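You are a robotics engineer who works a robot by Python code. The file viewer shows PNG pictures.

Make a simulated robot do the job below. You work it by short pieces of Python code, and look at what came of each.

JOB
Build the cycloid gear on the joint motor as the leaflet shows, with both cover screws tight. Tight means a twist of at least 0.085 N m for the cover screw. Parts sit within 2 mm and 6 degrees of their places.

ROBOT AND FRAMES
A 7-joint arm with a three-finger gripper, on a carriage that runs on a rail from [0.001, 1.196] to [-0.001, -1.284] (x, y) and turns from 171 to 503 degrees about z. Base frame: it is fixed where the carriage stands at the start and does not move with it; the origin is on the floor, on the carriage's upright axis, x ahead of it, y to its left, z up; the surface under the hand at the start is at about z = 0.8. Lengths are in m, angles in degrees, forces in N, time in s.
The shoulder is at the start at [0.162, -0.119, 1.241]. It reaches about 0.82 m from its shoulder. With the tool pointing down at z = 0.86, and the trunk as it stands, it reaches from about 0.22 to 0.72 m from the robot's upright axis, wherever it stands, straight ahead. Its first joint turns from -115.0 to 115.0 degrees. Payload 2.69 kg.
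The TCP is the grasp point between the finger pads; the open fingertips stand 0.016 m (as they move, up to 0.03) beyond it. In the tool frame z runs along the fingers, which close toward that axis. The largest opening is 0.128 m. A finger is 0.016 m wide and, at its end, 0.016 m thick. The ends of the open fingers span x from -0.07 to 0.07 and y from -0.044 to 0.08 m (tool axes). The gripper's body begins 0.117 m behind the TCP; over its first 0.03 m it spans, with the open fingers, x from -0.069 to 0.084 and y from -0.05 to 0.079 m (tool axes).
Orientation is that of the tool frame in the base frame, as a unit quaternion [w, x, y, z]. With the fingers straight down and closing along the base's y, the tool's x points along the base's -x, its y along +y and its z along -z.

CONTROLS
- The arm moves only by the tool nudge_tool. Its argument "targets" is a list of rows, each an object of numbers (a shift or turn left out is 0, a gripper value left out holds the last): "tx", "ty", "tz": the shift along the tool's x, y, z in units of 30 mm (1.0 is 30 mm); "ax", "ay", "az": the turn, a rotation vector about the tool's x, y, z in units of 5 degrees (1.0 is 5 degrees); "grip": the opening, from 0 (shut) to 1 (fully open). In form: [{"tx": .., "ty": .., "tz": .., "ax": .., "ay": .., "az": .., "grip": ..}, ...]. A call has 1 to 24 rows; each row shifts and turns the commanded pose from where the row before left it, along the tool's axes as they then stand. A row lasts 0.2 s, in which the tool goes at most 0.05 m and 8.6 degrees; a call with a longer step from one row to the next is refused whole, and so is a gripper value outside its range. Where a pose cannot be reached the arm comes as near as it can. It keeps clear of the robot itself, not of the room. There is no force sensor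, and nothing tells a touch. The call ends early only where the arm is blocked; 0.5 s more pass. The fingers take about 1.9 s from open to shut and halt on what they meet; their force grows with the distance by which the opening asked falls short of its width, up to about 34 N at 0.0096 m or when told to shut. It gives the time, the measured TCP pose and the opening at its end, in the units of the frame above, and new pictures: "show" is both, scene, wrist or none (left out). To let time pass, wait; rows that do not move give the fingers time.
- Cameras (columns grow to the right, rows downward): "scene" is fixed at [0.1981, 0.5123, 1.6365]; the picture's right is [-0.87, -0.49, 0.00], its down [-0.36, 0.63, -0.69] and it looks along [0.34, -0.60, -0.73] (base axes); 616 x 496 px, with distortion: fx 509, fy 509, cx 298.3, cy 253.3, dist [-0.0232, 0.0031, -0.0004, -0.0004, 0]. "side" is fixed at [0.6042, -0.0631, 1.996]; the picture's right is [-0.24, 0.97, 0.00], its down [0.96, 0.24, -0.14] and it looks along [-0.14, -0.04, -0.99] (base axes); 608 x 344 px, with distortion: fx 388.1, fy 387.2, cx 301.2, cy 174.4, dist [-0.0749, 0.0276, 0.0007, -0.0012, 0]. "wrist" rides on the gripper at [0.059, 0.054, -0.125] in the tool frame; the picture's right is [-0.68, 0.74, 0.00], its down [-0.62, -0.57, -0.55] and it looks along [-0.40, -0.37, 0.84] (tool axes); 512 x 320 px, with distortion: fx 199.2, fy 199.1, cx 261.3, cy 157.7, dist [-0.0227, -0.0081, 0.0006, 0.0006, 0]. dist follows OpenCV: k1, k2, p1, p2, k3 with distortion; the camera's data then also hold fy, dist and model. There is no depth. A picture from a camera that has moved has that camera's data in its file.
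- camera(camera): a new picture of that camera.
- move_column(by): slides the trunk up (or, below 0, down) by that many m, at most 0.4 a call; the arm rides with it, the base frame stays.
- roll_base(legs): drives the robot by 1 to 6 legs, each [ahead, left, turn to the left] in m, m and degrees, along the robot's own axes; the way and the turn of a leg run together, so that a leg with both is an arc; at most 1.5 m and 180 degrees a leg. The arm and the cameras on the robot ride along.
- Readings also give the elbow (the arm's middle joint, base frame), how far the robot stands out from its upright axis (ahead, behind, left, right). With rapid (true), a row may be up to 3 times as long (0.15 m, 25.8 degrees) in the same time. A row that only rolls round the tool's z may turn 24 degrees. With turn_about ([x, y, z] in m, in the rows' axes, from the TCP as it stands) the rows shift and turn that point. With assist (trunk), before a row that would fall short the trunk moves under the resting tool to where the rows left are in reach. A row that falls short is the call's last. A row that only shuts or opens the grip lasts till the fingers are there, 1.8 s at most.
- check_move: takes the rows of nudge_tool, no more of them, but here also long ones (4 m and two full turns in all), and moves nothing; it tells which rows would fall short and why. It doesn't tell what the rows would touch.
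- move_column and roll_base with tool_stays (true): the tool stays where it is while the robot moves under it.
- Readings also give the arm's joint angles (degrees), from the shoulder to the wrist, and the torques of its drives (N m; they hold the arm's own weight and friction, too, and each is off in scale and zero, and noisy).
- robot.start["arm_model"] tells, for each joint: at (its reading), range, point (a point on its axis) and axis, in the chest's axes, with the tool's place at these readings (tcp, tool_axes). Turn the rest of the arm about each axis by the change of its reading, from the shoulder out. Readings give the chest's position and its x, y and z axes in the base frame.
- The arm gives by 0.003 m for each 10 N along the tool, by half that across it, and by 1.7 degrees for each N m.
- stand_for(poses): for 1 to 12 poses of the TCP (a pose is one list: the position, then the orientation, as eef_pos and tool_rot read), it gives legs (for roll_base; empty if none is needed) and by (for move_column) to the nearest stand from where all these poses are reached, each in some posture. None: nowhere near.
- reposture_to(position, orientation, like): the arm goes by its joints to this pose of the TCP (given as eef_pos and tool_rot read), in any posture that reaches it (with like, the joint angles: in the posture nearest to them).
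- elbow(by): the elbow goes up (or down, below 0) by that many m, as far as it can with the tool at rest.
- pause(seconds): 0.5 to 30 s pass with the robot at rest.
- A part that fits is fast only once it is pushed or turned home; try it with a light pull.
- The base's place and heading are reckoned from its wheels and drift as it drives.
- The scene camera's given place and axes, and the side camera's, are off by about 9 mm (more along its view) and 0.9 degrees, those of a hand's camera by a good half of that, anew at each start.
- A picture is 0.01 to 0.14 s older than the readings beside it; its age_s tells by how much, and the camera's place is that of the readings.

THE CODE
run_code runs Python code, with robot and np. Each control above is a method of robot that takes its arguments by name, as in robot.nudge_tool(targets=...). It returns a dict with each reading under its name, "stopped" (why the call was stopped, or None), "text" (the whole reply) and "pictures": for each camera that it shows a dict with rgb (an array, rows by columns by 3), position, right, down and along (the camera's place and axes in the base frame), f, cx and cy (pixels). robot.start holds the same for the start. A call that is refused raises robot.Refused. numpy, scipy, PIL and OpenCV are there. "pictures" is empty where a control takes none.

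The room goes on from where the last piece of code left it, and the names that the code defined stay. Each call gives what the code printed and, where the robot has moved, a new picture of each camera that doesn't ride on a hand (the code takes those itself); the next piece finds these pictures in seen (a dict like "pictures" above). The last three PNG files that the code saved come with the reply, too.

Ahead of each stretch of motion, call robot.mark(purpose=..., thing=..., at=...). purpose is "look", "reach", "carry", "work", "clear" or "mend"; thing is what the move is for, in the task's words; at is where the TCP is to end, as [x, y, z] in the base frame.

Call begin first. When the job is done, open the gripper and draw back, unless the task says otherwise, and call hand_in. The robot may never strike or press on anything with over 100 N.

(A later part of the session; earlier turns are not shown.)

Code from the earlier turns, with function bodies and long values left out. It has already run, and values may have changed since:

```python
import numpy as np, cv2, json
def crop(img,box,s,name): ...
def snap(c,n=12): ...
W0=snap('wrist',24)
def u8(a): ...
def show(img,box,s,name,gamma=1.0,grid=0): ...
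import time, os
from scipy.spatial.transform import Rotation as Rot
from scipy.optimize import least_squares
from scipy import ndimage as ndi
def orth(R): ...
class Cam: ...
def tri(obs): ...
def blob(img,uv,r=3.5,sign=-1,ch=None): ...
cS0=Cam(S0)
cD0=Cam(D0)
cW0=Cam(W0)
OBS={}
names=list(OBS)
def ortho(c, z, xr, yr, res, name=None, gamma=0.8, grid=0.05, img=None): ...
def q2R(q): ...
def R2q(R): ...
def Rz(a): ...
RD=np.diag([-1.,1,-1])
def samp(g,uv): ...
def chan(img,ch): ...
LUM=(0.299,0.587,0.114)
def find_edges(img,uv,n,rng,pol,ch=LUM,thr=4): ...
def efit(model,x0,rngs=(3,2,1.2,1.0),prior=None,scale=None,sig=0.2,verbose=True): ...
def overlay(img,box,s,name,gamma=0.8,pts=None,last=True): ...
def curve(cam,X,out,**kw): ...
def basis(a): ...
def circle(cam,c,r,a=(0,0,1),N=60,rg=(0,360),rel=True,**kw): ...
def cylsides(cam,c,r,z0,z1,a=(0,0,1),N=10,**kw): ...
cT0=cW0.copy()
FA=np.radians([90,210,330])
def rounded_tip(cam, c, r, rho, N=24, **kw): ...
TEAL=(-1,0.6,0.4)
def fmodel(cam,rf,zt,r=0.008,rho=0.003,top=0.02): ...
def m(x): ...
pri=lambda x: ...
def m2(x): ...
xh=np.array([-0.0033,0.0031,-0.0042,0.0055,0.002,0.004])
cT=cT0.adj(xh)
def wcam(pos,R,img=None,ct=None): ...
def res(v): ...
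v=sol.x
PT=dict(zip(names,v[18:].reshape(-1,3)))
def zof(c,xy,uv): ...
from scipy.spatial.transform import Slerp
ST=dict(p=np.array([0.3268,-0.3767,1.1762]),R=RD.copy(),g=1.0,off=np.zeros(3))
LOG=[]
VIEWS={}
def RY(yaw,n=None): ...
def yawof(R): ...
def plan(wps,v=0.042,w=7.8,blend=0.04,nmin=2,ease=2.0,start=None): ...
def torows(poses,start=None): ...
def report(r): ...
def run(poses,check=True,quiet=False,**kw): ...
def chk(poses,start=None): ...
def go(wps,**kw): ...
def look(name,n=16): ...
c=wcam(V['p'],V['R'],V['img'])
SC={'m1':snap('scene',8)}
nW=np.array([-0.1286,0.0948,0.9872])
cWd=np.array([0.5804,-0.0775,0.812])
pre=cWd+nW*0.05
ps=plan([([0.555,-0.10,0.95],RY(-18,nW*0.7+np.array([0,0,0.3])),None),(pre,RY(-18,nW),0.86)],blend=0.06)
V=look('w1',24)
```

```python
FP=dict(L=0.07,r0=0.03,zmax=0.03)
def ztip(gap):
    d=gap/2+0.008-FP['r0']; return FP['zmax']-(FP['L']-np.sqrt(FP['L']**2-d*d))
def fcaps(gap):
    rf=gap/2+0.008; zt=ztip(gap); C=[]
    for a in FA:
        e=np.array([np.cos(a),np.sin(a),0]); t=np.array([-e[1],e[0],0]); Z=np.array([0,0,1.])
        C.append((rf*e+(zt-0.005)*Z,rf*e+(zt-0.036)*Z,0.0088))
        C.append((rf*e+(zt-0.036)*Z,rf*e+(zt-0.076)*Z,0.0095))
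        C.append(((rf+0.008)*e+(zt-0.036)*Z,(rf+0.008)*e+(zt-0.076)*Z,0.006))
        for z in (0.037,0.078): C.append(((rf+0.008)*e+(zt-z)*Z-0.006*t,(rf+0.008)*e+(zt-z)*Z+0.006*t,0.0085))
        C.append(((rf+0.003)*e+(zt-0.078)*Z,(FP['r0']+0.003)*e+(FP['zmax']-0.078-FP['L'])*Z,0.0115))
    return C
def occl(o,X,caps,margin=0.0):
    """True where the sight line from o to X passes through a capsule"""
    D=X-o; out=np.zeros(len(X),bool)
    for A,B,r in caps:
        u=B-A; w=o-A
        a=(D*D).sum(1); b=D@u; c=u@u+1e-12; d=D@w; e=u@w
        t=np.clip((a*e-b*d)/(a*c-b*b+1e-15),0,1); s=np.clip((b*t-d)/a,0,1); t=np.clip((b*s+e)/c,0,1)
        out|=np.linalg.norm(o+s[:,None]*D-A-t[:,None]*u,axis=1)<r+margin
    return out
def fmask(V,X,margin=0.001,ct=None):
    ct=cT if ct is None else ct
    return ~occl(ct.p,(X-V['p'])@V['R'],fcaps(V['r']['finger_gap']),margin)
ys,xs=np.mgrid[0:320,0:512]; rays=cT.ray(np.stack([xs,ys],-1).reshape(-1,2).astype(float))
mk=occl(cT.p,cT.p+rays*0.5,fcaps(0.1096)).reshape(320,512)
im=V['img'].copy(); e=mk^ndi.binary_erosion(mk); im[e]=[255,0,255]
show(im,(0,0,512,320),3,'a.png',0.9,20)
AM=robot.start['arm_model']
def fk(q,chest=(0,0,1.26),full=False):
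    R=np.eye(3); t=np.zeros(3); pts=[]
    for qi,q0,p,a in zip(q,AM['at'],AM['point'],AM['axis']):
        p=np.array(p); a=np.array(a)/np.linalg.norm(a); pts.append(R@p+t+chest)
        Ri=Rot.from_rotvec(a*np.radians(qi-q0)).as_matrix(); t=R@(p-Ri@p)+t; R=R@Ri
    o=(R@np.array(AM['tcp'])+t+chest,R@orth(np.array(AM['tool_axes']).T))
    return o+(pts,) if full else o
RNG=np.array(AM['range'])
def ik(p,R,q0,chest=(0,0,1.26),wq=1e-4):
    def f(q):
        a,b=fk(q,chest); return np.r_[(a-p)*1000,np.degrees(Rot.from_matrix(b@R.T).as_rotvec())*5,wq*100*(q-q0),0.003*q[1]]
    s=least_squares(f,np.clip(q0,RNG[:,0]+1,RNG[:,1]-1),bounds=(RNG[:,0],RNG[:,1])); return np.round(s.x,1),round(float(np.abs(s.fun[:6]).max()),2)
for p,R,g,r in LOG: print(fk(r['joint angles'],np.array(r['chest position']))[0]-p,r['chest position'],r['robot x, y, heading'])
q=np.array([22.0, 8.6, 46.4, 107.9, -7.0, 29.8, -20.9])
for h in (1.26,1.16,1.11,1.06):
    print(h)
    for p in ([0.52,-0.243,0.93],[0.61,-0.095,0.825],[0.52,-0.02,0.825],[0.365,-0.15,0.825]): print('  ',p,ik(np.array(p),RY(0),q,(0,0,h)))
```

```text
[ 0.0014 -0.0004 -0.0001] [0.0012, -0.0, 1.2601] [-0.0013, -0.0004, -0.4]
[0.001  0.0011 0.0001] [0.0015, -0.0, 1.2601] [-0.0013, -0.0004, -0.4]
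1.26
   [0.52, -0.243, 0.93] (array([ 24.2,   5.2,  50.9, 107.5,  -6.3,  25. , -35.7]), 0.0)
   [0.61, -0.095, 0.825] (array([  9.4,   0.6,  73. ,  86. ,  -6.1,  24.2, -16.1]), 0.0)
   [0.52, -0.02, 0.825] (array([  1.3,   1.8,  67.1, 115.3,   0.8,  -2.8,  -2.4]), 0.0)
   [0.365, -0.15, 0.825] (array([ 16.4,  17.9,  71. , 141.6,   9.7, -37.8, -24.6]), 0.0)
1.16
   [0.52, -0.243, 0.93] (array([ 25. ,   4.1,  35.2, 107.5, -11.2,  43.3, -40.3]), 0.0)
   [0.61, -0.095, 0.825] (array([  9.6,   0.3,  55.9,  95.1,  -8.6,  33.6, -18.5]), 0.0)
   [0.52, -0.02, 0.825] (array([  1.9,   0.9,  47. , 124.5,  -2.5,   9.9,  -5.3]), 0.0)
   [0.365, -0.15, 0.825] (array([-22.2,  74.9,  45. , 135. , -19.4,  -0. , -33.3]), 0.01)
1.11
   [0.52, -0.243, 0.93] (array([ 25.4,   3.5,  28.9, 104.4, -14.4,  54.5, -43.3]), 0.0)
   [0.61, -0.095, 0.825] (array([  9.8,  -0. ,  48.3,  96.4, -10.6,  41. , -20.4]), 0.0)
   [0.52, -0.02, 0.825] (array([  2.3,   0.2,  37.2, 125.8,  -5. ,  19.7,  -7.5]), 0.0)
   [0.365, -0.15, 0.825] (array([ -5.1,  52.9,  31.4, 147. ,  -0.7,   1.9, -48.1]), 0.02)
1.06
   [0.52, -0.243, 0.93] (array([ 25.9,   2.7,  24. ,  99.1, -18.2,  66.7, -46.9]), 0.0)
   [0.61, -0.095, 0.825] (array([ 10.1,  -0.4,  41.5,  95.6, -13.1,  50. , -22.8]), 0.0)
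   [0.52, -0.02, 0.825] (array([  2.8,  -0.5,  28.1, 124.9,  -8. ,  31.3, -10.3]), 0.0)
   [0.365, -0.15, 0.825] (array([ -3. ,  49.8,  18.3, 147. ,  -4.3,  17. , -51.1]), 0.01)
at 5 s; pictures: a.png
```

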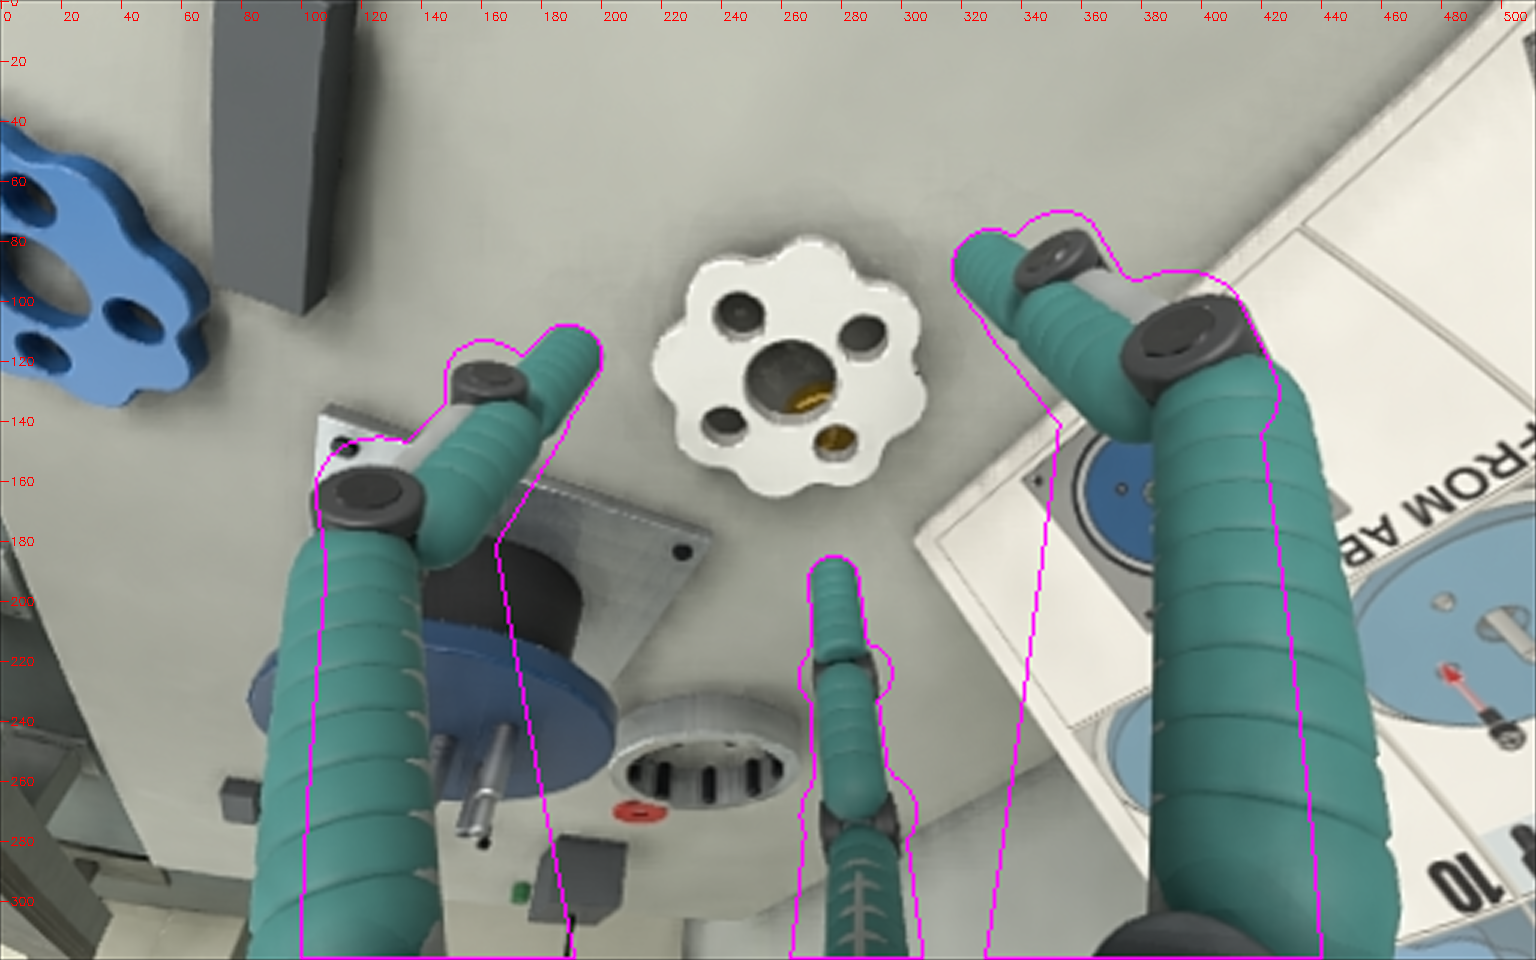

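```python
def fcaps(gap):
    rf=gap/2+0.008; zt=ztip(gap); C=[]
    for a in FA:
        e=np.array([np.cos(a),np.sin(a),0]); t=np.array([-e[1],e[0],0]); Z=np.array([0,0,1.])
        C.append((rf*e+(zt-0.005)*Z,rf*e+(zt-0.036)*Z,0.0088))
        C.append((rf*e+(zt-0.036)*Z,rf*e+(zt-0.076)*Z,0.0092))
        C.append(((rf+0.007)*e+(zt-0.036)*Z,(rf+0.007)*e+(zt-0.076)*Z,0.0055))
        for z in (0.038,0.080): C.append(((rf+0.007)*e+(zt-z)*Z-0.005*t,(rf+0.007)*e+(zt-z)*Z+0.005*t,0.0078))
        C.append(((rf+0.0085)*e+(zt-0.082)*Z,(FP['r0']+0.0085)*e+(FP['zmax']-0.082-FP['L'])*Z,0.0098))
    return C
class Prm:
    def __init__(s): s.v={}; s.mu={}; s.sd={}
    def add(s,k,val,sd=None,mu=None):
        s.v[k]=np.atleast_1d(np.array(val,float)); s.mu[k]=s.v[k].copy() if mu is None else np.atleast_1d(np.array(mu,float))*np.ones_like(s.v[k]); s.sd[k]=np.ones_like(s.v[k])*(1.0 if sd is None else np.array(sd))
    def __getitem__(s,k): return s.v[k] if len(s.v[k])>1 else s.v[k][0]
    def __contains__(s,k): return k in s.v
G=Prm()
def solve(blocks,free,rngs=(2,1.2,1.0),sig=0.2,verbose=True,it=4):
    """blocks: list of (keys,fn); fn(G)-> list of edge curves (dict with n) or point sets (dict with obs) or raw residuals (dict with res)"""
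    idx={}; n=0
    for k in free: idx[k]=np.arange(n,n+len(G.v[k])); n+=len(G.v[k])
    for rng in rngs:
        TT=[]
        for keys,fn in blocks:
            T=[]
            for c in fn(G):
                if 'n' in c:
                    off,st,ok=find_edges(c['img'],c['uv'],c['n'],min(rng,c.get('rmax',99)),c.get('pol',0),c.get('ch',LUM),c.get('thr',5))
                    if c.get('mask') is not None: ok&=c['mask'](c['X'])
                    T.append((c['uv']+off[:,None]*c['n'],c['n'],ok,c.get('w',1.0)))
                else: T.append(None)
            TT.append(T)
        def rb(fn,T):
            r=[]
            for c,t in zip(fn(G),T):
                if t is not None: r.append((((c['uv']-t[0])*t[1]).sum(1)[t[2]]+c.get('bias',0))/sig)
                elif 'obs' in c: r.append((c['uv']-c['obs']).ravel()/c.get('s',0.15))
                else: r.append(np.atleast_1d(c['res']))
            return r
        for _ in range(it):
            H=np.zeros((n,n)); g=np.zeros(n)
            for (keys,fn),T in zip(blocks,TT):
                rs=rb(fn,T); r0=np.concatenate(rs); kk=max(1.2,rng*0.4/sig if rng>1.3 else 0)
                w=np.concatenate([(t[3]**2/(1+(r/kk)**2) if t is not None else 1/(1+(r/3)**2)) for r,t in zip(rs,T)])
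                ks=[k for k in dict.fromkeys(keys) if k in idx]
                if not ks or not len(r0): continue
                J=[]; I=[]
                for k in ks:
                    for j in range(len(G.v[k])):
                        G.v[k][j]+=1e-6; J.append((np.concatenate(rb(fn,T))-r0)/1e-6); G.v[k][j]-=1e-6; I.append(idx[k][j])
                J=np.array(J).T; I=np.array(I); H[np.ix_(I,I)]+=J.T@(J*w[:,None]); g[I]+=J.T@(w*r0)
            for k in free:
                H[idx[k],idx[k]]+=1/G.sd[k]**2; g[idx[k]]+=(G.v[k]-G.mu[k])/G.sd[k]**2
            d=-np.linalg.solve(H,g)
            for k in free: G.v[k]+=d[idx[k]]
    C=np.linalg.inv(H); solve.sd={k:np.sqrt(np.diag(C))[idx[k]] for k in free}
    cs=[];TL=[];info=[]
    for (keys,fn),T in zip(blocks,TT):
        rs=np.concatenate(rb(fn,T)); info.append('%d:%.2f'%(len(rs),np.median(np.abs(rs))*sig if len(rs) else 0))
        for c,t in zip(fn(G),T):
            if t is not None: cs.append(c); TL.append(t)
    efit.last=(cs,TL,None,None)
    if verbose: print('blocks n:med px',' '.join(info))
def pr(*ks):
    for k in ks: print('  ',k,np.round(G.v[k]*1000,2),'+-',np.round(solve.sd[k]*1000,2) if k in solve.sd else '')
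G.add('he',xh,np.r_[[.005]*3,[0.007]*3],mu=0)
G.add('cS',v[0:6],np.r_[[.005,.005,.008],[.01]*3],mu=0); G.add('cD',v[6:12],np.r_[[.005,.005,.008],[.01]*3],mu=0)
FIX={'S0':('cS',cS0),'D0':('cD',cD0)}
def addview(n,sp=0.0005,sr=0.0015):
    G.add('v_'+n,np.zeros(6),np.r_[[sp]*3,[sr]*3])
def tool(n):
    V=VIEWS[n]; d=G['v_'+n]; return V['p']+d[:3],Rot.from_rotvec(d[3:]).as_matrix()@V['R']
def cam(n):
    if n in FIX: return FIX[n][1].adj(G[FIX[n][0]])
    p,R=tool(n); return wcam(p,R,VIEWS[n]['img'],cT0.adj(G['he']))
def ckeys(n): return [FIX[n][0]] if n in FIX else ['he','v_'+n]
def vmask(n,extra=(),margin=0.0012):
    def f(X):
        ok=np.ones(len(X),bool)
        if n not in FIX:
            p,R=tool(n); ok&=~occl(cT0.adj(G['he']).p,(X-p)@R,fcaps(VIEWS[n]['r']['finger_gap']),margin)
        for e in extra: ok&=e(cam(n),X)
        return ok
    return f
def hid_by_disc(c,r,a=(0,0,1)):
    def f(cm,X):
        a_=np.array(a,float); D=X-cm.p; t=((c-cm.p)@a_)/(D@a_); Y=cm.p+t[:,None]*D
        return ~((t>0)&(t<0.999)&(np.linalg.norm(Y-c,axis=1)<r))
    return f
def line(cm,A,B,out,N=20,**kw):
    return curve(cm,np.linspace(A,B,N),np.tile(np.array(out,float),(N,1)),**kw)
G.add('mot',[0.5199,-0.2435,0.871,0.0],[0.01,0.01,0.01,0.01])   # flange top centre, yaw
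G.add('mdim',[0.064,0.0667,0.0655,0.007],[0.003,0.003,0.002,0.002])  # flange radius, plate below flange, hole offset, flange thickness
G.add('pin',[0.028,0.025,0.036,0.051],[0.001,0.003,0.003,0.003])
def mframe(): m=G['mot']; return m[:3].copy(),Rot.from_rotvec([0,0,m[3]]).as_matrix()
def b_flange(n,extra=(),rg=(70,290),near=True):
    def fn(G):
        cm=cam(n); o,R=mframe(); d=G['mdim']; mk=vmask(n,extra)
        L=[circle(cm,o,d[0],N=70,rg=rg,pol=1,mask=mk,w=0.6)]
        if near: L.append(circle(cm,o-[0,0,d[3]],d[0],N=30,rg=(-40,40),pol=1,mask=mk,w=0.5,thr=25))
        return L
    return (ckeys(n)+['mot','mdim'],fn)
def b_holes(n,obs):
    def fn(G):
        cm=cam(n); o,R=mframe(); d=G['mdim']
        return [dict(uv=cm.proj(o+R@np.array([sx*d[2],sy*d[2],-d[1]])),obs=uv,s=0.1) for (sx,sy),uv in obs.items()]
    return (ckeys(n)+['mot','mdim'],fn)
def b_pts(n,obs,s=0.15):
    def fn(G):
        cm=cam(n); return [dict(uv=cm.proj(G['p_'+k]),obs=uv,s=s) for k,uv in obs.items()]
    return (ckeys(n)+['p_'+k for k in obs],fn)
G.add('fing',[0.008,0.003,0.0],[0.0003,0.001,0.0002]) # radius, rim rounding, radial offset
def b_fing(n,which=(0,1,2),top=0.017,col=False):
    if 'zt_'+n not in G: G.add('zt_'+n,[ztip(VIEWS[n]['r']['finger_gap']),0],[0.0003 if VIEWS[n]['g']==1 else 0.002,0.0002])
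    def fn(G):
        cm=cT0.adj(G['he']); cm.img=VIEWS[n]['img']; f=G['fing']; z=G['zt_'+n]
        L=fmodel(cm,VIEWS[n]['r']['finger_gap']/2+0.008+f[2]+z[1],z[0],f[0],f[1],top=top)
        L=[c for i,c in enumerate(L) if i//3 in which]
        for c in L:
            if col: c.update(ch=TEAL,pol=-1,thr=4,w=0.4)
            else: c.update(thr=20,w=0.6)
        return L
    return (['he','fing','zt_'+n],fn)
for n in VIEWS: addview(n)
SG={'pl--':(-1,-1),'pl-+':(-1,1),'pl++':(1,1),'pl+-':(1,-1)}
B=[]
for i,n in enumerate(['S0','D0','start']):
    B.append(b_holes(n,{SG[k]:OBS[k][i] for k in SG if OBS[k][i] is not None}))
    B.append(b_pts(n,{k:OBS[k][i] for k in ['blk1','blk2','cov1','cov2','cov3','cov4'] if OBS[k][i] is not None},0.12))
    B.append(b_pts(n,{k:OBS[k][i] for k in ['red','green','black','scr1','scr2']},0.4))
for k in names[4:]: G.add('p_'+k,PT[k],0.02)
im=VIEWS['m1']['img']
B.append(b_holes('m1',{(-1,1):blob(im,(242.5,20.3),5.5),(-1,-1):blob(im,(202.7,111.8),4.3)}))
B.append(b_pts('m1',{'blk1':blob(im,(180.2,239.4),2.8),'blk2':blob(im,(186.7,227.6),2.8)},0.15))
B.append(b_pts('m1',{'green':blob(im,(214.7,271),7,1,(-1,1,0)),'scr1':blob(im,(214.4,233.4),7),'scr2':blob(im,(156.8,226.4),7)},0.5))
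im=VIEWS['w1']['img']
B.append(b_holes('w1',{(-1,1):blob(im,(114.3,148.3),6.5),(1,1):blob(im,(227,183.7),5.5)}))
B.append(b_pts('w1',{'green':blob(im,(173,297),6,1,(-1,1,0))},0.6))
B+= [b_flange('m1',rg=(40,320),near=False),b_flange('D0',rg=(10,350),near=False),b_flange('S0',rg=(70,140),near=False),b_flange('S0',rg=(220,290),near=False),b_flange('w1'),b_flange('start',near=False)]
B+= [b_fing('start'),b_fing('start',(2,),col=True),b_fing('m1'),b_fing('w1')]
t0=time.time(); solve(B,list(G.v),rngs=(3,2,1.2,1)); print(time.time()-t0)
pr('he','mot','mdim','fing','zt_start','zt_m1','zt_w1','v_start','v_m1','v_w1','cS','cD','p_red','p_black')
print(cT0.adj(G['he']).p)
overlay(VIEWS['m1']['img'],(160,10,360,220),6,'a.png'); overlay(VIEWS['w1']['img'],(70,60,360,300),5,'b.png');
```

```text
blocks n:med px 6:0.07 12:0.04 10:0.04 8:0.13 12:0.08 10:0.05 6:0.03 4:0.09 10:0.07 4:0.02 4:0.09 6:0.04 4:0.09 2:0.05 66:0.17 70:0.10 70:0.10 70:0.13 39:0.13 21:0.15 53:0.11 48:0.13 88:0.11 144:0.12
4.129287004470825
   he [-3.95  3.93 -4.7   2.72 -1.33  2.65] +- [0.24 0.44 0.76 1.22 1.31 0.6 ]
   mot [ 519.66 -244.32  872.56   -1.88] +- [0.41 0.46 0.9  1.23]
   mdim [63.52 64.73 64.88  8.12] +- [0.12 0.2  0.11 0.35]
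   fing [7.84 3.64 0.05] +- [0.03 0.72 0.19]
   zt_start [16.   -0.06] +- [0.29 0.13]
   zt_m1 [21.78  0.16] +- [0.37 0.11]
   zt_w1 [21.99 -0.06] +- [0.36 0.11]
   v_start [ 0.31 -0.39  0.09 -1.14 -1.07 -2.14] +- [0.44 0.44 0.45 1.21 1.19 1.04]
   v_m1 [ 0.04 -0.12 -0.05  0.95 -0.36  1.47] +- [0.35 0.35 0.36 1.15 1.27 1.06]
   v_w1 [-0.38  0.5   0.01  0.85  1.2  -0.42] +- [0.37 0.42 0.4  1.31 1.25 1.2 ]
   cS [ -4.8    4.22  21.68  10.35   0.38 -11.65] +- [1.65 1.84 1.97 1.63 1.5  1.41]
   cD [ 2.47 -2.36  0.34  4.73 -1.8  -8.22] +- [2.46 3.   2.14 2.55 2.14 1.29]
   p_red [ 681.71 -493.02  800.3 ] +- [1.17 1.4  1.96]
   p_black [ 460.68 -391.42  803.07] +- [0.83 1.09 1.81]
[ 0.0607  0.0517 -0.1322]
at 5 s; pictures: a.png, b.png
```

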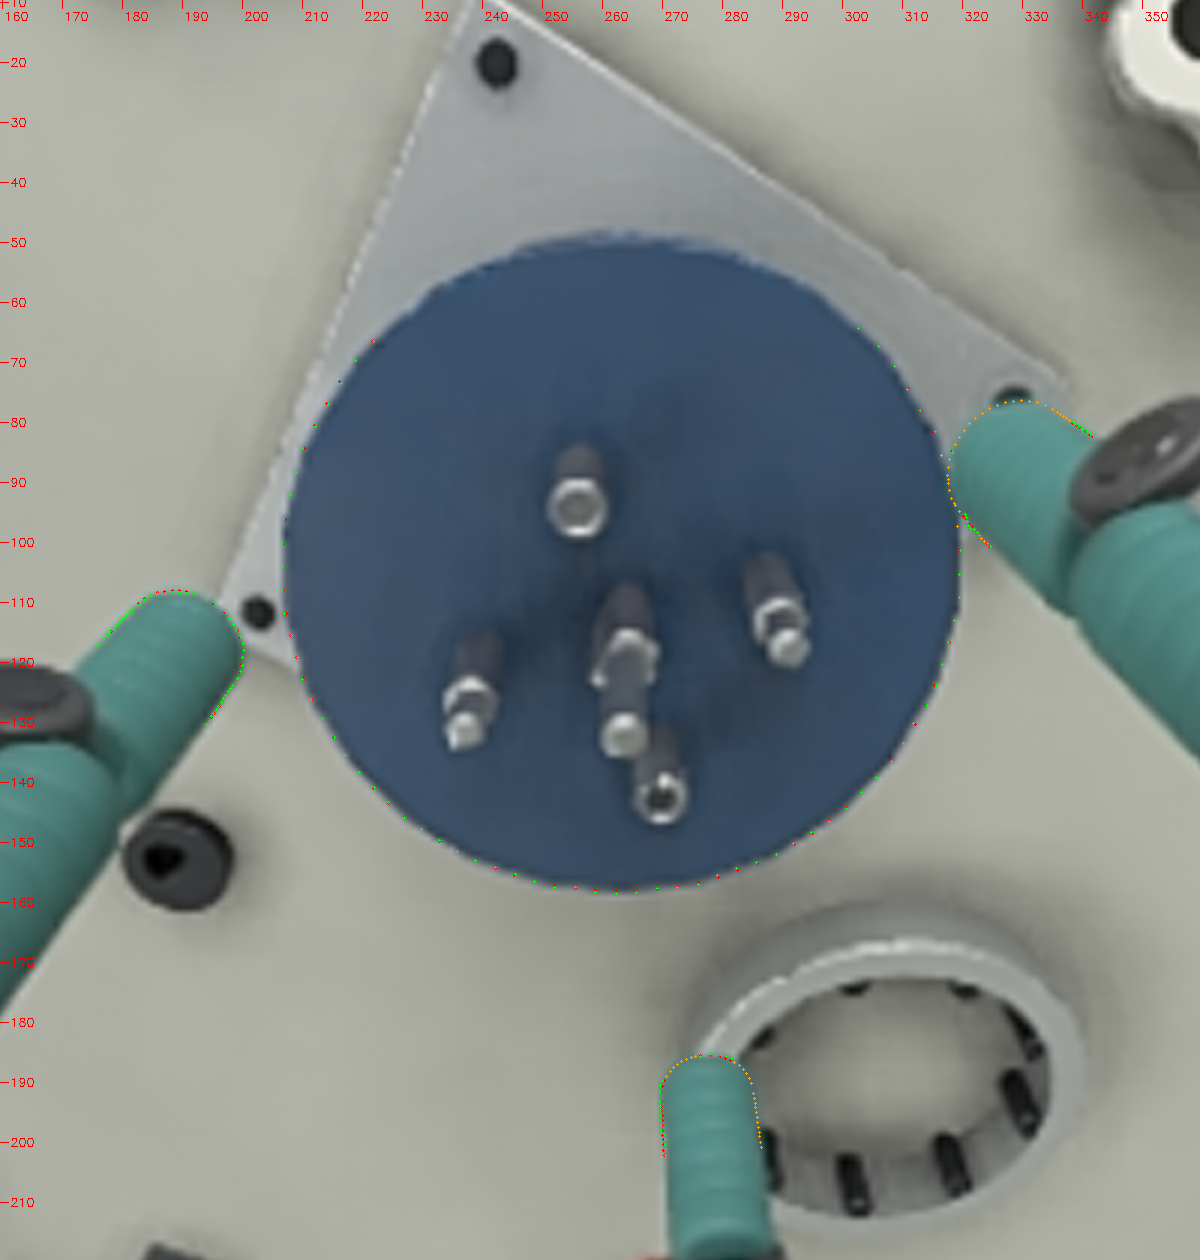

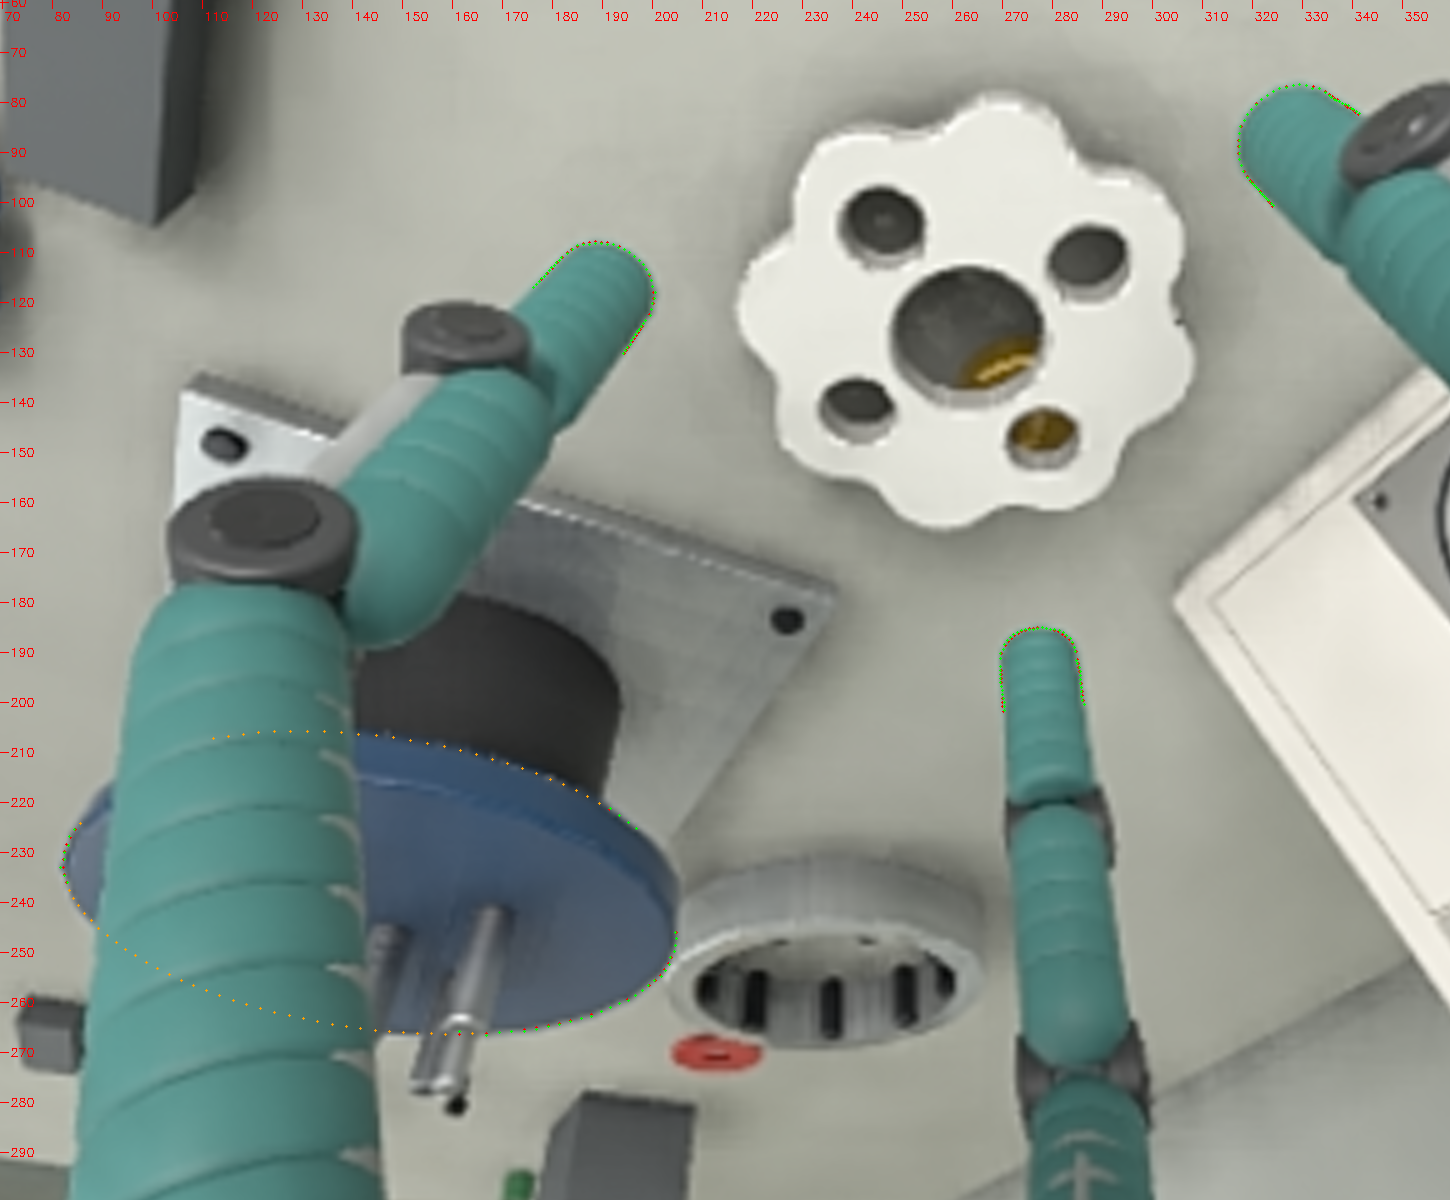

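```python
def cyc(t,Rm,e,rr):
    # valley at t=0; Rm mean radius
    N=9; Rp=Rm+rr
    x=Rp*np.cos(t)-e*np.cos(N*t); y=Rp*np.sin(t)-e*np.sin(N*t)
    dx=-Rp*np.sin(t)+e*N*np.sin(N*t); dy=Rp*np.cos(t)-e*N*np.cos(N*t); l=np.hypot(dx,dy)
    n=np.stack([dy/l,-dx/l,0*t],1); return np.stack([x,y,0*t],1)-rr*n,n
G.add('dd',[0.0425,0.0025,0.005,0.008,0.028,0.0078,0.0145],[0.002,0.001,0.002,0.002,0.0005,0.001,0.001]) # mean r, e, roller r, thickness, hole circle, hole r, bore r
def pose6(k):
    x=G[k]; return x[:3].copy(),Rot.from_rotvec([x[3],x[4],0]).as_matrix()@Rot.from_rotvec([0,0,x[5]]).as_matrix()
def pframe(k,n,held):
    o,R=pose6(k)
    if held:
        p,Rt=tool(n); Rt=Rt@RD; return p+Rt@o,Rt@R   # held: hand frame with z up, x,y as base at yaw 0
    return o,R
def b_disc(n,k,white,held=False,extra=(),ch=LUM,holes=True,polo=None,wr=0.6,thr=12):
    ph=np.radians(22.5) if white else 0.0   # holes on local x,y axes
    sg=-1 if white else 1
    if polo is not None: sg=polo
    st={}
    def fn(G):
        cm=cam(n); o,R=pframe(k,n,held); d=G['dd']; mk=vmask(n,extra); L=[]
        t=np.linspace(0,2*np.pi,200,endpoint=False); X,N=cyc(t,d[0],d[1],d[2]); Rr=R@Rz(np.degrees(ph)); X=o+X@Rr.T; N=N@Rr.T
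        def facing(X,N): v=cm.p-X; return (v*N).sum(1)/np.linalg.norm(v,axis=1)
        f=facing(X,N)
        L.append(curve(cm,X,N,pol=sg,ch=ch,thr=thr,w=wr,mask=lambda X,f=f:mk(X)&(f<-0.02)))
        if not white: L.append(curve(cm,X-R[:,2]*d[3],N,pol=sg,ch=ch,thr=thr,w=wr*0.5,mask=lambda X,f=f:mk(X)&(f>0.1)))
        if holes:
            for c,r,NN in [(np.zeros(3),d[6],40)]+[(d[4]*np.array([np.cos(a),np.sin(a),0]),d[5],24) for a in np.radians([0,90,180,270])]:
                th=np.linspace(0,2*np.pi,NN,endpoint=False); u=np.stack([np.cos(th),np.sin(th),0*th],1)@R.T; X=o+R@c+r*u; f=facing(X,-u)
                L.append(curve(cm,X,-u,pol=(-1 if white else 0),ch=ch,thr=thr,w=wr,mask=lambda X,f=f:mk(X)&(f<-0.02)))
                if white: L.append(curve(cm,X-R[:,2]*d[3],-u,pol=0,ch=ch,thr=thr,w=wr*0.5,mask=lambda X,f=f:mk(X)&(f>0.3)))
        return L
    return (ckeys(n)+[k,'dd'],fn)
G.add('wd0',[0.579,-0.078,0.816,-0.095,-0.129,np.radians(-25.5)],[.01,.01,.01,.1,.1,.1])
Bw=[b_disc(n,'wd0',True) for n in ['w1','m1','start','S0','D0']]
solve(Bw,['wd0'],rngs=(3,2)); solve(Bw,['wd0','dd'],rngs=(2,1.2,1))
solve(B+Bw,list(G.v),rngs=(1.2,1))
pr('he','mot','mdim','dd','wd0','zt_w1','v_start','v_m1','v_w1')
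overlay(VIEWS['w1']['img'],(200,60,330,180),10,'a.png',1.0)
o,R=pose6('wd0'); print(o,R[:,2]); X,N=cyc(np.linspace(0,2*np.pi,400),*G['dd'][:3]); X=o+X@(R@Rz(22.5)).T-R[:,2]*G['dd'][3]; print('lowest',X[:,2].min())
```

```text
blocks n:med px 225:0.28 81:0.38 175:0.16 208:0.19 166:0.12
blocks n:med px 227:0.11 83:0.21 189:0.11 207:0.12 168:0.12
blocks n:med px 6:0.08 12:0.05 10:0.04 8:0.13 12:0.08 10:0.06 6:0.06 4:0.11 10:0.07 4:0.06 4:0.10 6:0.04 4:0.07 2:0.04 66:0.16 70:0.10 70:0.10 70:0.13 39:0.15 21:0.16 53:0.10 48:0.13 88:0.11 144:0.12 225:0.11 83:0.11 187:0.08 207:0.09 167:0.10
   he [-3.96  3.97 -4.73  2.54 -1.37  2.63] +- [0.22 0.44 0.75 1.19 1.22 0.58]
   mot [ 519.64 -244.4   872.38   -1.67] +- [0.4  0.43 0.88 1.19]
   mdim [63.58 64.8  64.92  8.11] +- [0.11 0.19 0.1  0.34]
   dd [42.27  2.86  5.16  8.71 27.45  7.75 15.31] +- [0.1  0.04 0.48 0.31 0.07 0.06 0.08]
   wd0 [ 580.06  -79.64  815.93  -92.84 -145.53 -444.2 ] +- [0.44 0.44 0.94 2.98 2.98 1.77]
   zt_w1 [22.   -0.06] +- [0.36 0.11]
   v_start [ 0.35 -0.4   0.02 -1.73 -0.83 -2.05] +- [0.43 0.44 0.44 1.08 1.14 0.89]
   v_m1 [-0.05 -0.18  0.14  1.52 -0.95  1.68] +- [0.34 0.33 0.33 1.06 1.21 0.93]
   v_w1 [-0.33  0.56 -0.11  0.86  1.36 -0.79] +- [0.37 0.4  0.39 1.14 1.19 0.99]
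[ 0.5801 -0.0796  0.8159] [-0.1448  0.0924  0.9851]
lowest 0.7996437230348661
at 5 s; pictures: a.png
```

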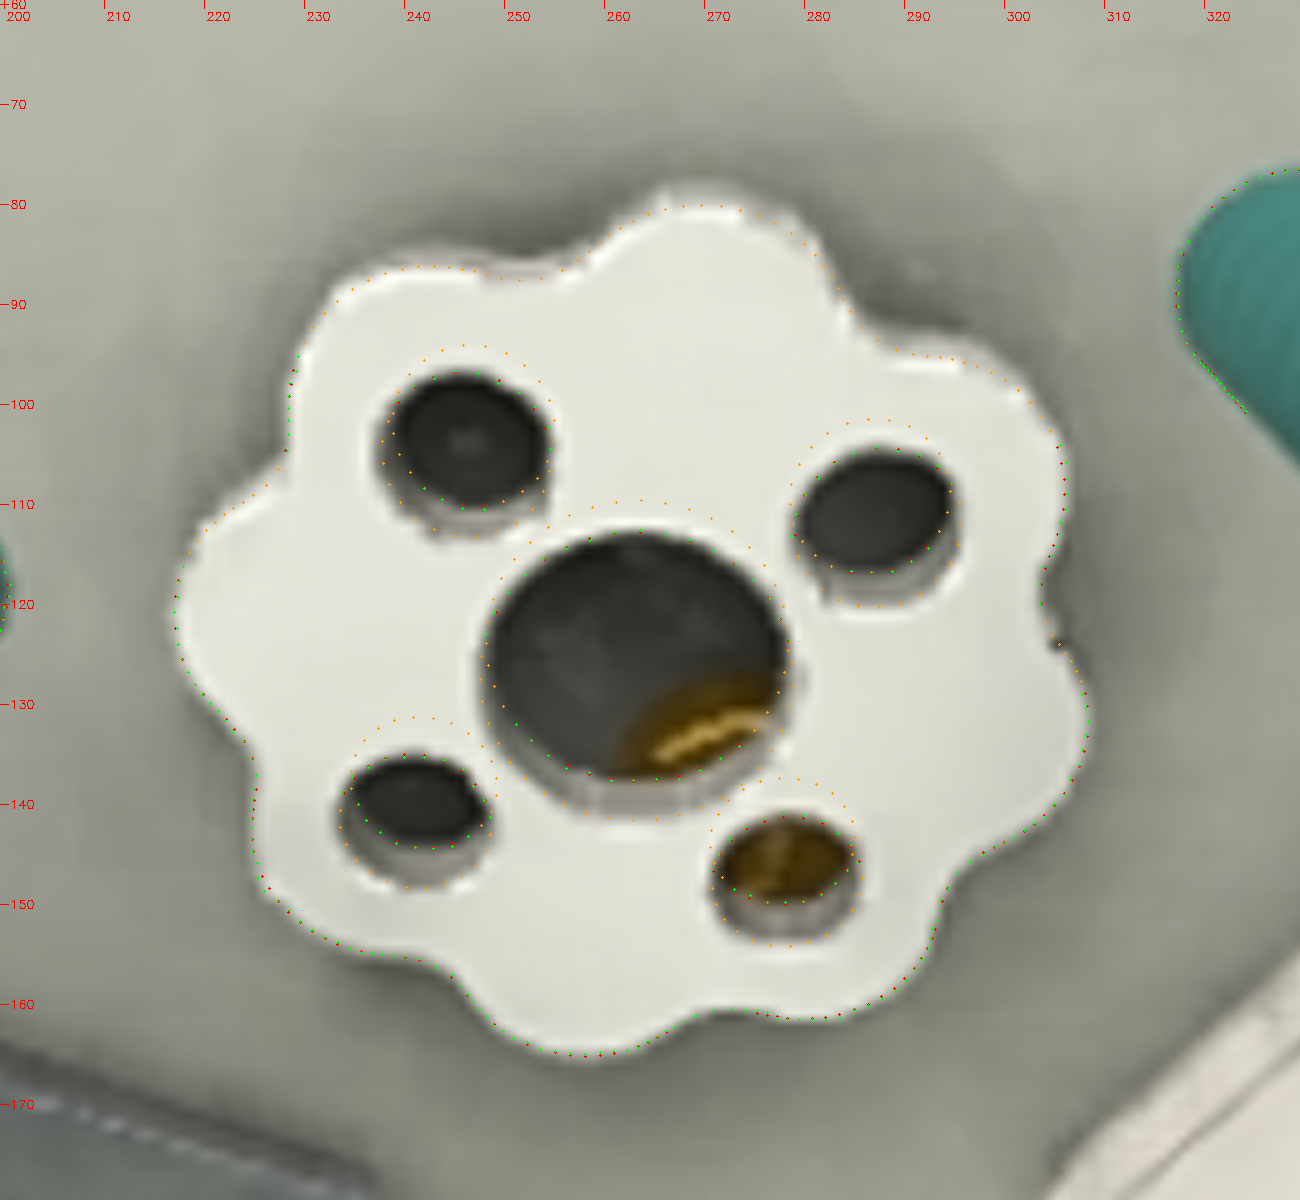

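```python
r=robot.move_column(by=-0.18,tool_stays=True); print(r['text']); ST['r']=r
def newview(n,N=20,sp=0.0005,sr=0.0015):
    V=look(n,N); addview(n,sp,sr); return V
V=newview('w2',20,0.003,0.005)
im=V['img']
Bn=[b_disc('w2','wd0',True),b_flange('w2')]
solve(Bn,['v_w2'],rngs=(4,3,2,1.2))
def holes_auto(n,which=((-1,-1),(-1,1),(1,1),(1,-1))):
    cm=cam(n); o,R=mframe(); d=G['mdim']; obs={}
    for sx,sy in which:
        X=o+R@np.array([sx*d[2],sy*d[2],-d[1]]); ring=X+0.0055*np.array([[np.cos(a),np.sin(a),0] for a in np.linspace(0,6.28,12)])
        uv=cm.proj(X); ur=cm.proj(ring); H,W=cm.img.shape[:2]
        if ((X-cm.p)@cm.R[2])<0 or ur.min()<6 or ur[:,0].max()>W-7 or ur[:,1].max()>H-7: continue
        if not vmask(n,[hid_by_disc(o,0.065),hid_by_disc(o-[0,0,0.03],0.04)],-0.001)(ring).all(): continue
        obs[(sx,sy)]=blob(cm.img,uv,np.linalg.norm(ur-uv,axis=1).max()*0.85+1)
    return obs
Bn.append(b_holes('w2',{(-1,1):blob(im,cam('w2').proj(mframe()[0]+[-.065,.065,-.0648]),6.5),(1,1):blob(im,cam('w2').proj(mframe()[0]+[.065,.065,-.0648]),5.5)}))
solve(Bn,['v_w2'],rngs=(1.2,1)); pr('v_w1','v_w2')
overlay(im,(70,60,360,300),4,'a.png');
```

```text
time_s: 8.2
eef_pos: [0.5732, -0.0719, 0.8641]
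tool_rot: [0.071, 0.155, 0.985, -0.037]
finger_gap: 0.1096
joint angles: [-2.7, 12.1, 28.9, 118.2, -17.3, 29.1, 9.9]
joint torques: [-0.08, -0.28, -15.56, -3.25, -0.15, -0.45, 0.0]
elbow: [0.3838, -0.0212, 1.3166]
trunk travel left (down, up): [-0.698, 0.292]
robot x, y, heading: [-0.0013, -0.0004, -0.4]
stands out: [0.63, 0.218, 1.406, 1.494]
chest position: [-0.0003, 0.0002, 1.0818]
chest axes: [[1.0, 0.0, 0.0], [0.0, 1.0, 0.0], [0.0, 0.0, 1.0]]
blocks n:med px 223:0.11 40:0.14
blocks n:med px 224:0.11 39:0.11 4:0.11
   v_w1 [-0.33  0.56 -0.11  0.86  1.36 -0.79] +- 
   v_w2 [-0.35  0.51  0.8  -0.79  2.   -1.01] +- [0.11 0.07 0.15 1.03 1.18 0.72]
at 8 s; pictures: scene, side, a.png
```

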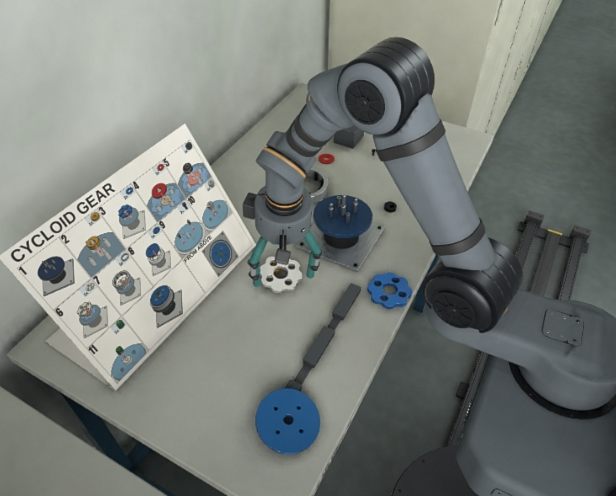

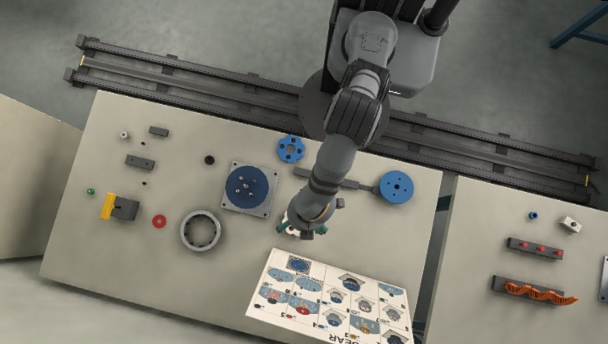

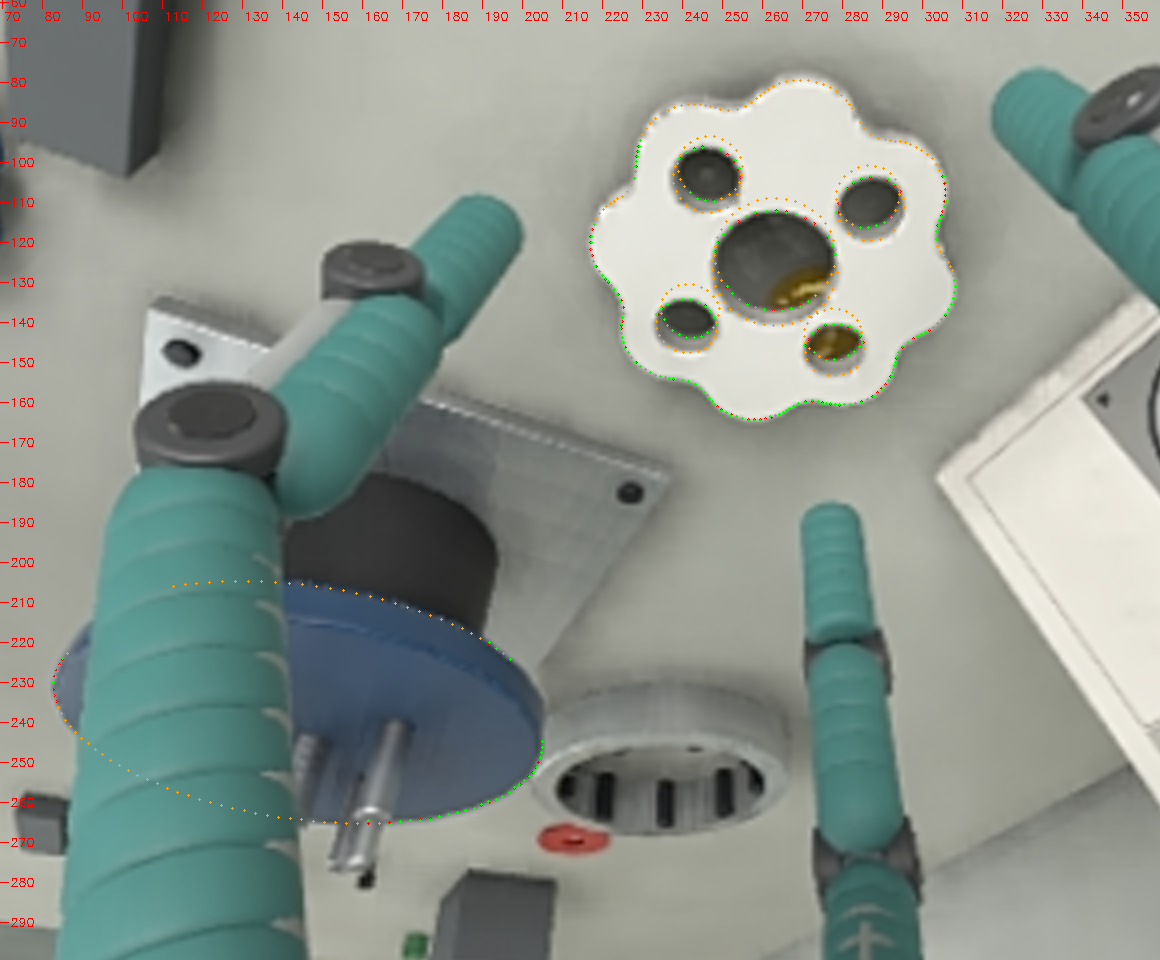

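```python
def disc_grasp():
    X,_=cyc(np.linspace(0,2*np.pi,4000),*G['dd'][:3]); X=X[:,:2]
    def f(x):
        return [np.linalg.norm(X-(np.array([x[1],0])+x[0]*np.array([np.cos(a),np.sin(a)])),axis=1).min()-0.008 for a in (0,2*np.pi/3)]
    s=least_squares(f,[0.051,-0.003],x_scale=0.001); return s.x
rg_,og_=disc_grasp(); print('finger radius',rg_,'tcp offset along valley',og_,'gap',2*(rg_-0.008))
o,R=pose6('wd0'); nW=R[:,2]; ev=R@Rz(22.5-45)@np.array([1.,0,0]); print(np.degrees(np.arctan2(ev[1],ev[0])))
gapD=2*(rg_-0.008)
Rg=RY(-18,nW); off=G['v_w2'][:3]
pg=o+ev*og_+nW*(ztip(gapD)-0.0085+0.0015)-off
print(pg,(Rg@np.array([np.cos(FA[1]),np.sin(FA[1]),0]))@ev)
robot.mark(purpose='reach',thing='white cycloid disc lying on the brass cam',at=list(pg))
go([(pg,Rg,0.79)],v=0.015)
def grip(g,extra=0):
    return run([(ST['p'],ST['R'],g)]*(1+extra))
grip((gapD-0.007)/0.128)
V=newview('w3',16)
show(V['img'],(150,50,370,230),6,'a.png',1.0,10);
```

```text
finger radius 0.05036240219143665 tcp offset along valley -0.002948942261964642 gap 0.0847248043828733
-48.17204242963702
[ 0.5756 -0.0761  0.8343] 0.9999996311962934
t 9.3 cmd [ 0.5756 -0.0761  0.8343] yaw -18.0 err mm [-0.2 -0.3  2.4] deg [-0.18  0.03 -0.03] gap 0.1015 stopped None
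   q [-3.4, 13.8, 33.1, 119.8, -17.8, 21.3, 13.7] tq [-0.59, -0.43, -16.78, -2.67, -0.12, -0.46, -0.03]
t 10.2 cmd [ 0.5756 -0.0761  0.8343] yaw -18.0 err mm [-1.2  0.9  1.9] deg [-0.18  0.03 -0.03] gap 0.0855 stopped None
   q [-3.5, 13.8, 33.0, 119.9, -17.9, 21.2, 13.8] tq [-0.19, -0.65, -16.28, -2.72, -0.13, -0.31, -0.02]
at 10 s; pictures: scene, side, a.png
```

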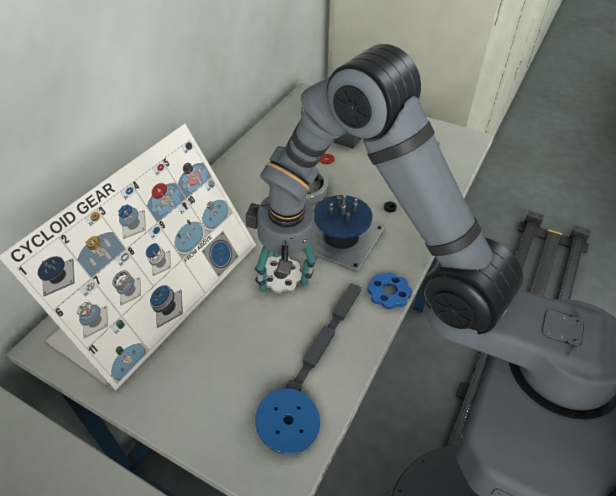

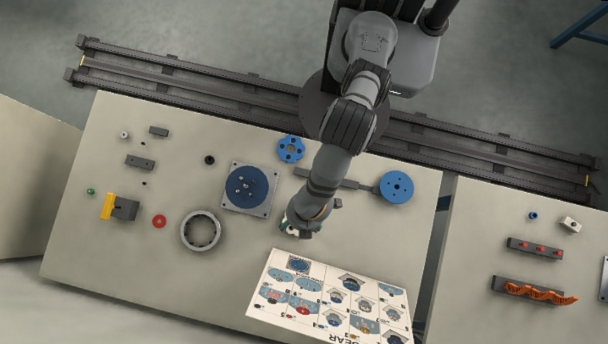

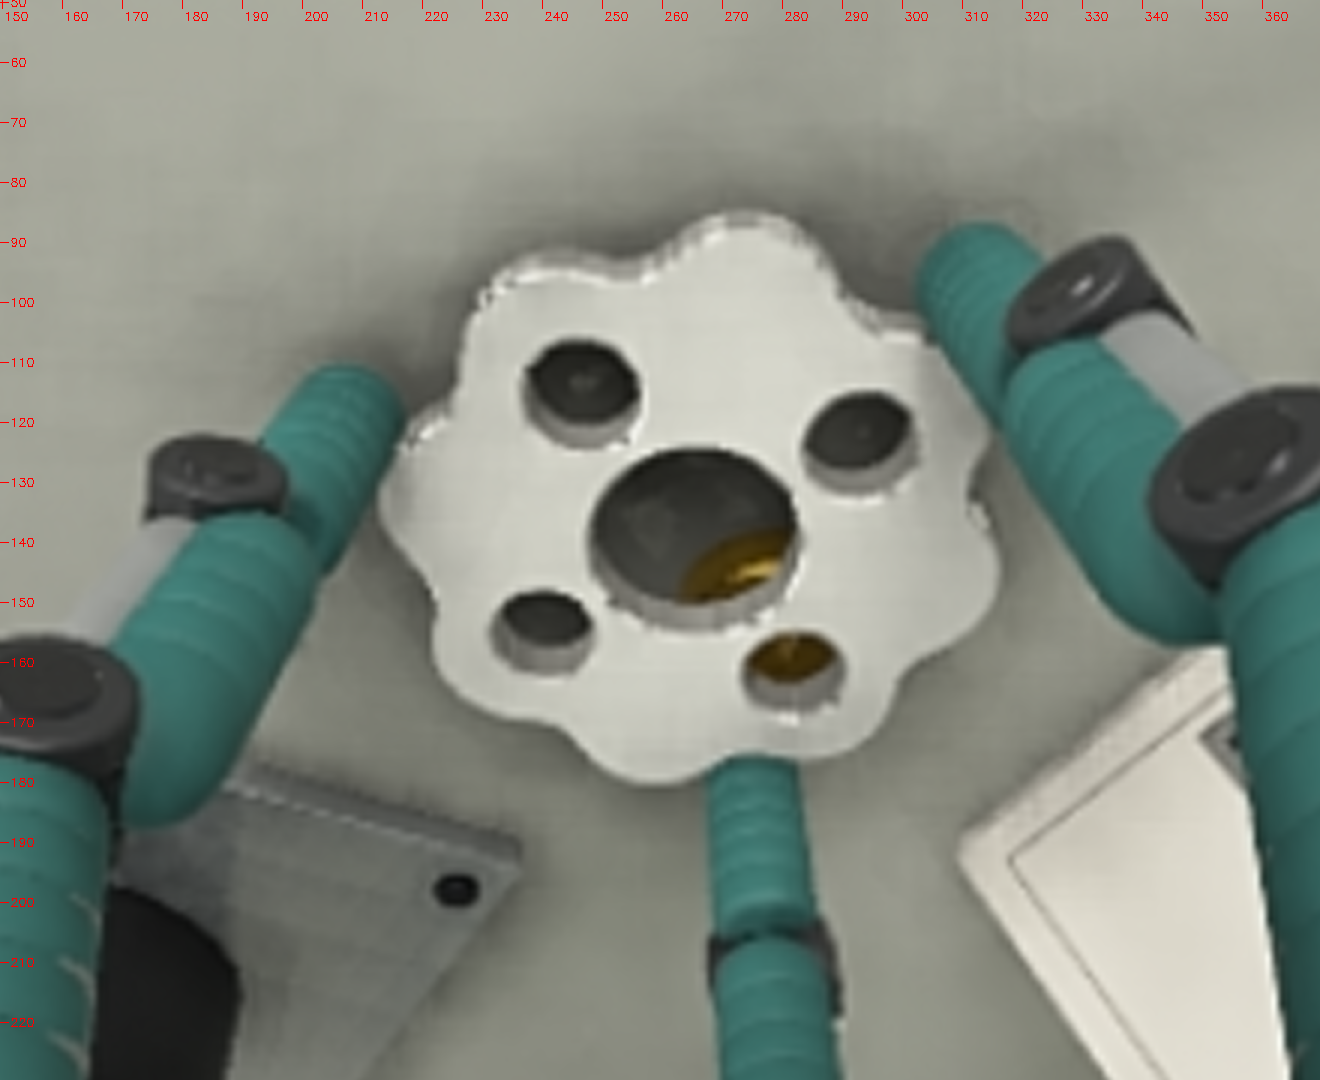

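```python
G.add('wh1',[0,0,-0.02,0,0,np.radians(-7.4)],[.01,.01,.01,.05,.05,.1])
G.v['wh1'][:2]=(Rz(18)@ev*(-og_))[:2]
Bh=[b_disc('w3','wh1',True,held=True)]
solve(Bh,['wh1'],rngs=(3,2,1.2,1)); pr('wh1')
zb=G['wh1'][2]-G['dd'][3]; print('bottom in hand',zb)
tgt=np.array([0.523,-0.015,0.7997-zb-0.0008])
robot.mark(purpose='carry',thing='white cycloid disc, aside off the brass cam',at=list(tgt))
p1=ST['p']+nW*0.025
go([(p1,None,None),(tgt+[0,0,0.022],RY(-18),None),(tgt,None,None)],v=[0.02,0.03,0.008],blend=0.012)
V=newview('w4',16,0.001)
robot.mark(purpose='clear',thing='white cycloid disc',at=list(tgt+[0,0,0.03]))
grip(0.79)
V=newview('w5',16,0.001)
show(V['img'],(0,0,512,320),3,'a.png',0.9,20);
```

```text
blocks n:med px 208:0.14
   wh1 [   2.36   -1.32  -19.99    1.17   -1.42 -142.12] +- [0.09 0.09 0.21 3.25 3.69 2.03]
bottom in hand -0.028694255682477163
t 12.2 cmd [ 0.523  -0.015   0.8276] yaw -18.0 err mm [ 0.7 -1.6  2.1] deg [ 0.02  0.11 -0.06] gap 0.0855 stopped None
   q [-4.3, 9.2, 31.5, 124.4, -7.1, 27.9, 6.1] tq [-0.55, -0.13, -15.85, -2.29, -0.02, -0.11, -0.12]
t 12.9 cmd [ 0.523  -0.015   0.8276] yaw -18.0 err mm [-0.2 -0.5  0.7] deg [ 0.02  0.11 -0.06] gap 0.1007 stopped None
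   q [-4.3, 9.2, 31.7, 124.4, -7.0, 27.6, 6.1] tq [0.24, -0.58, -15.67, -2.46, -0.05, -0.04, -0.08]
at 13 s; pictures: scene, side, a.png
```

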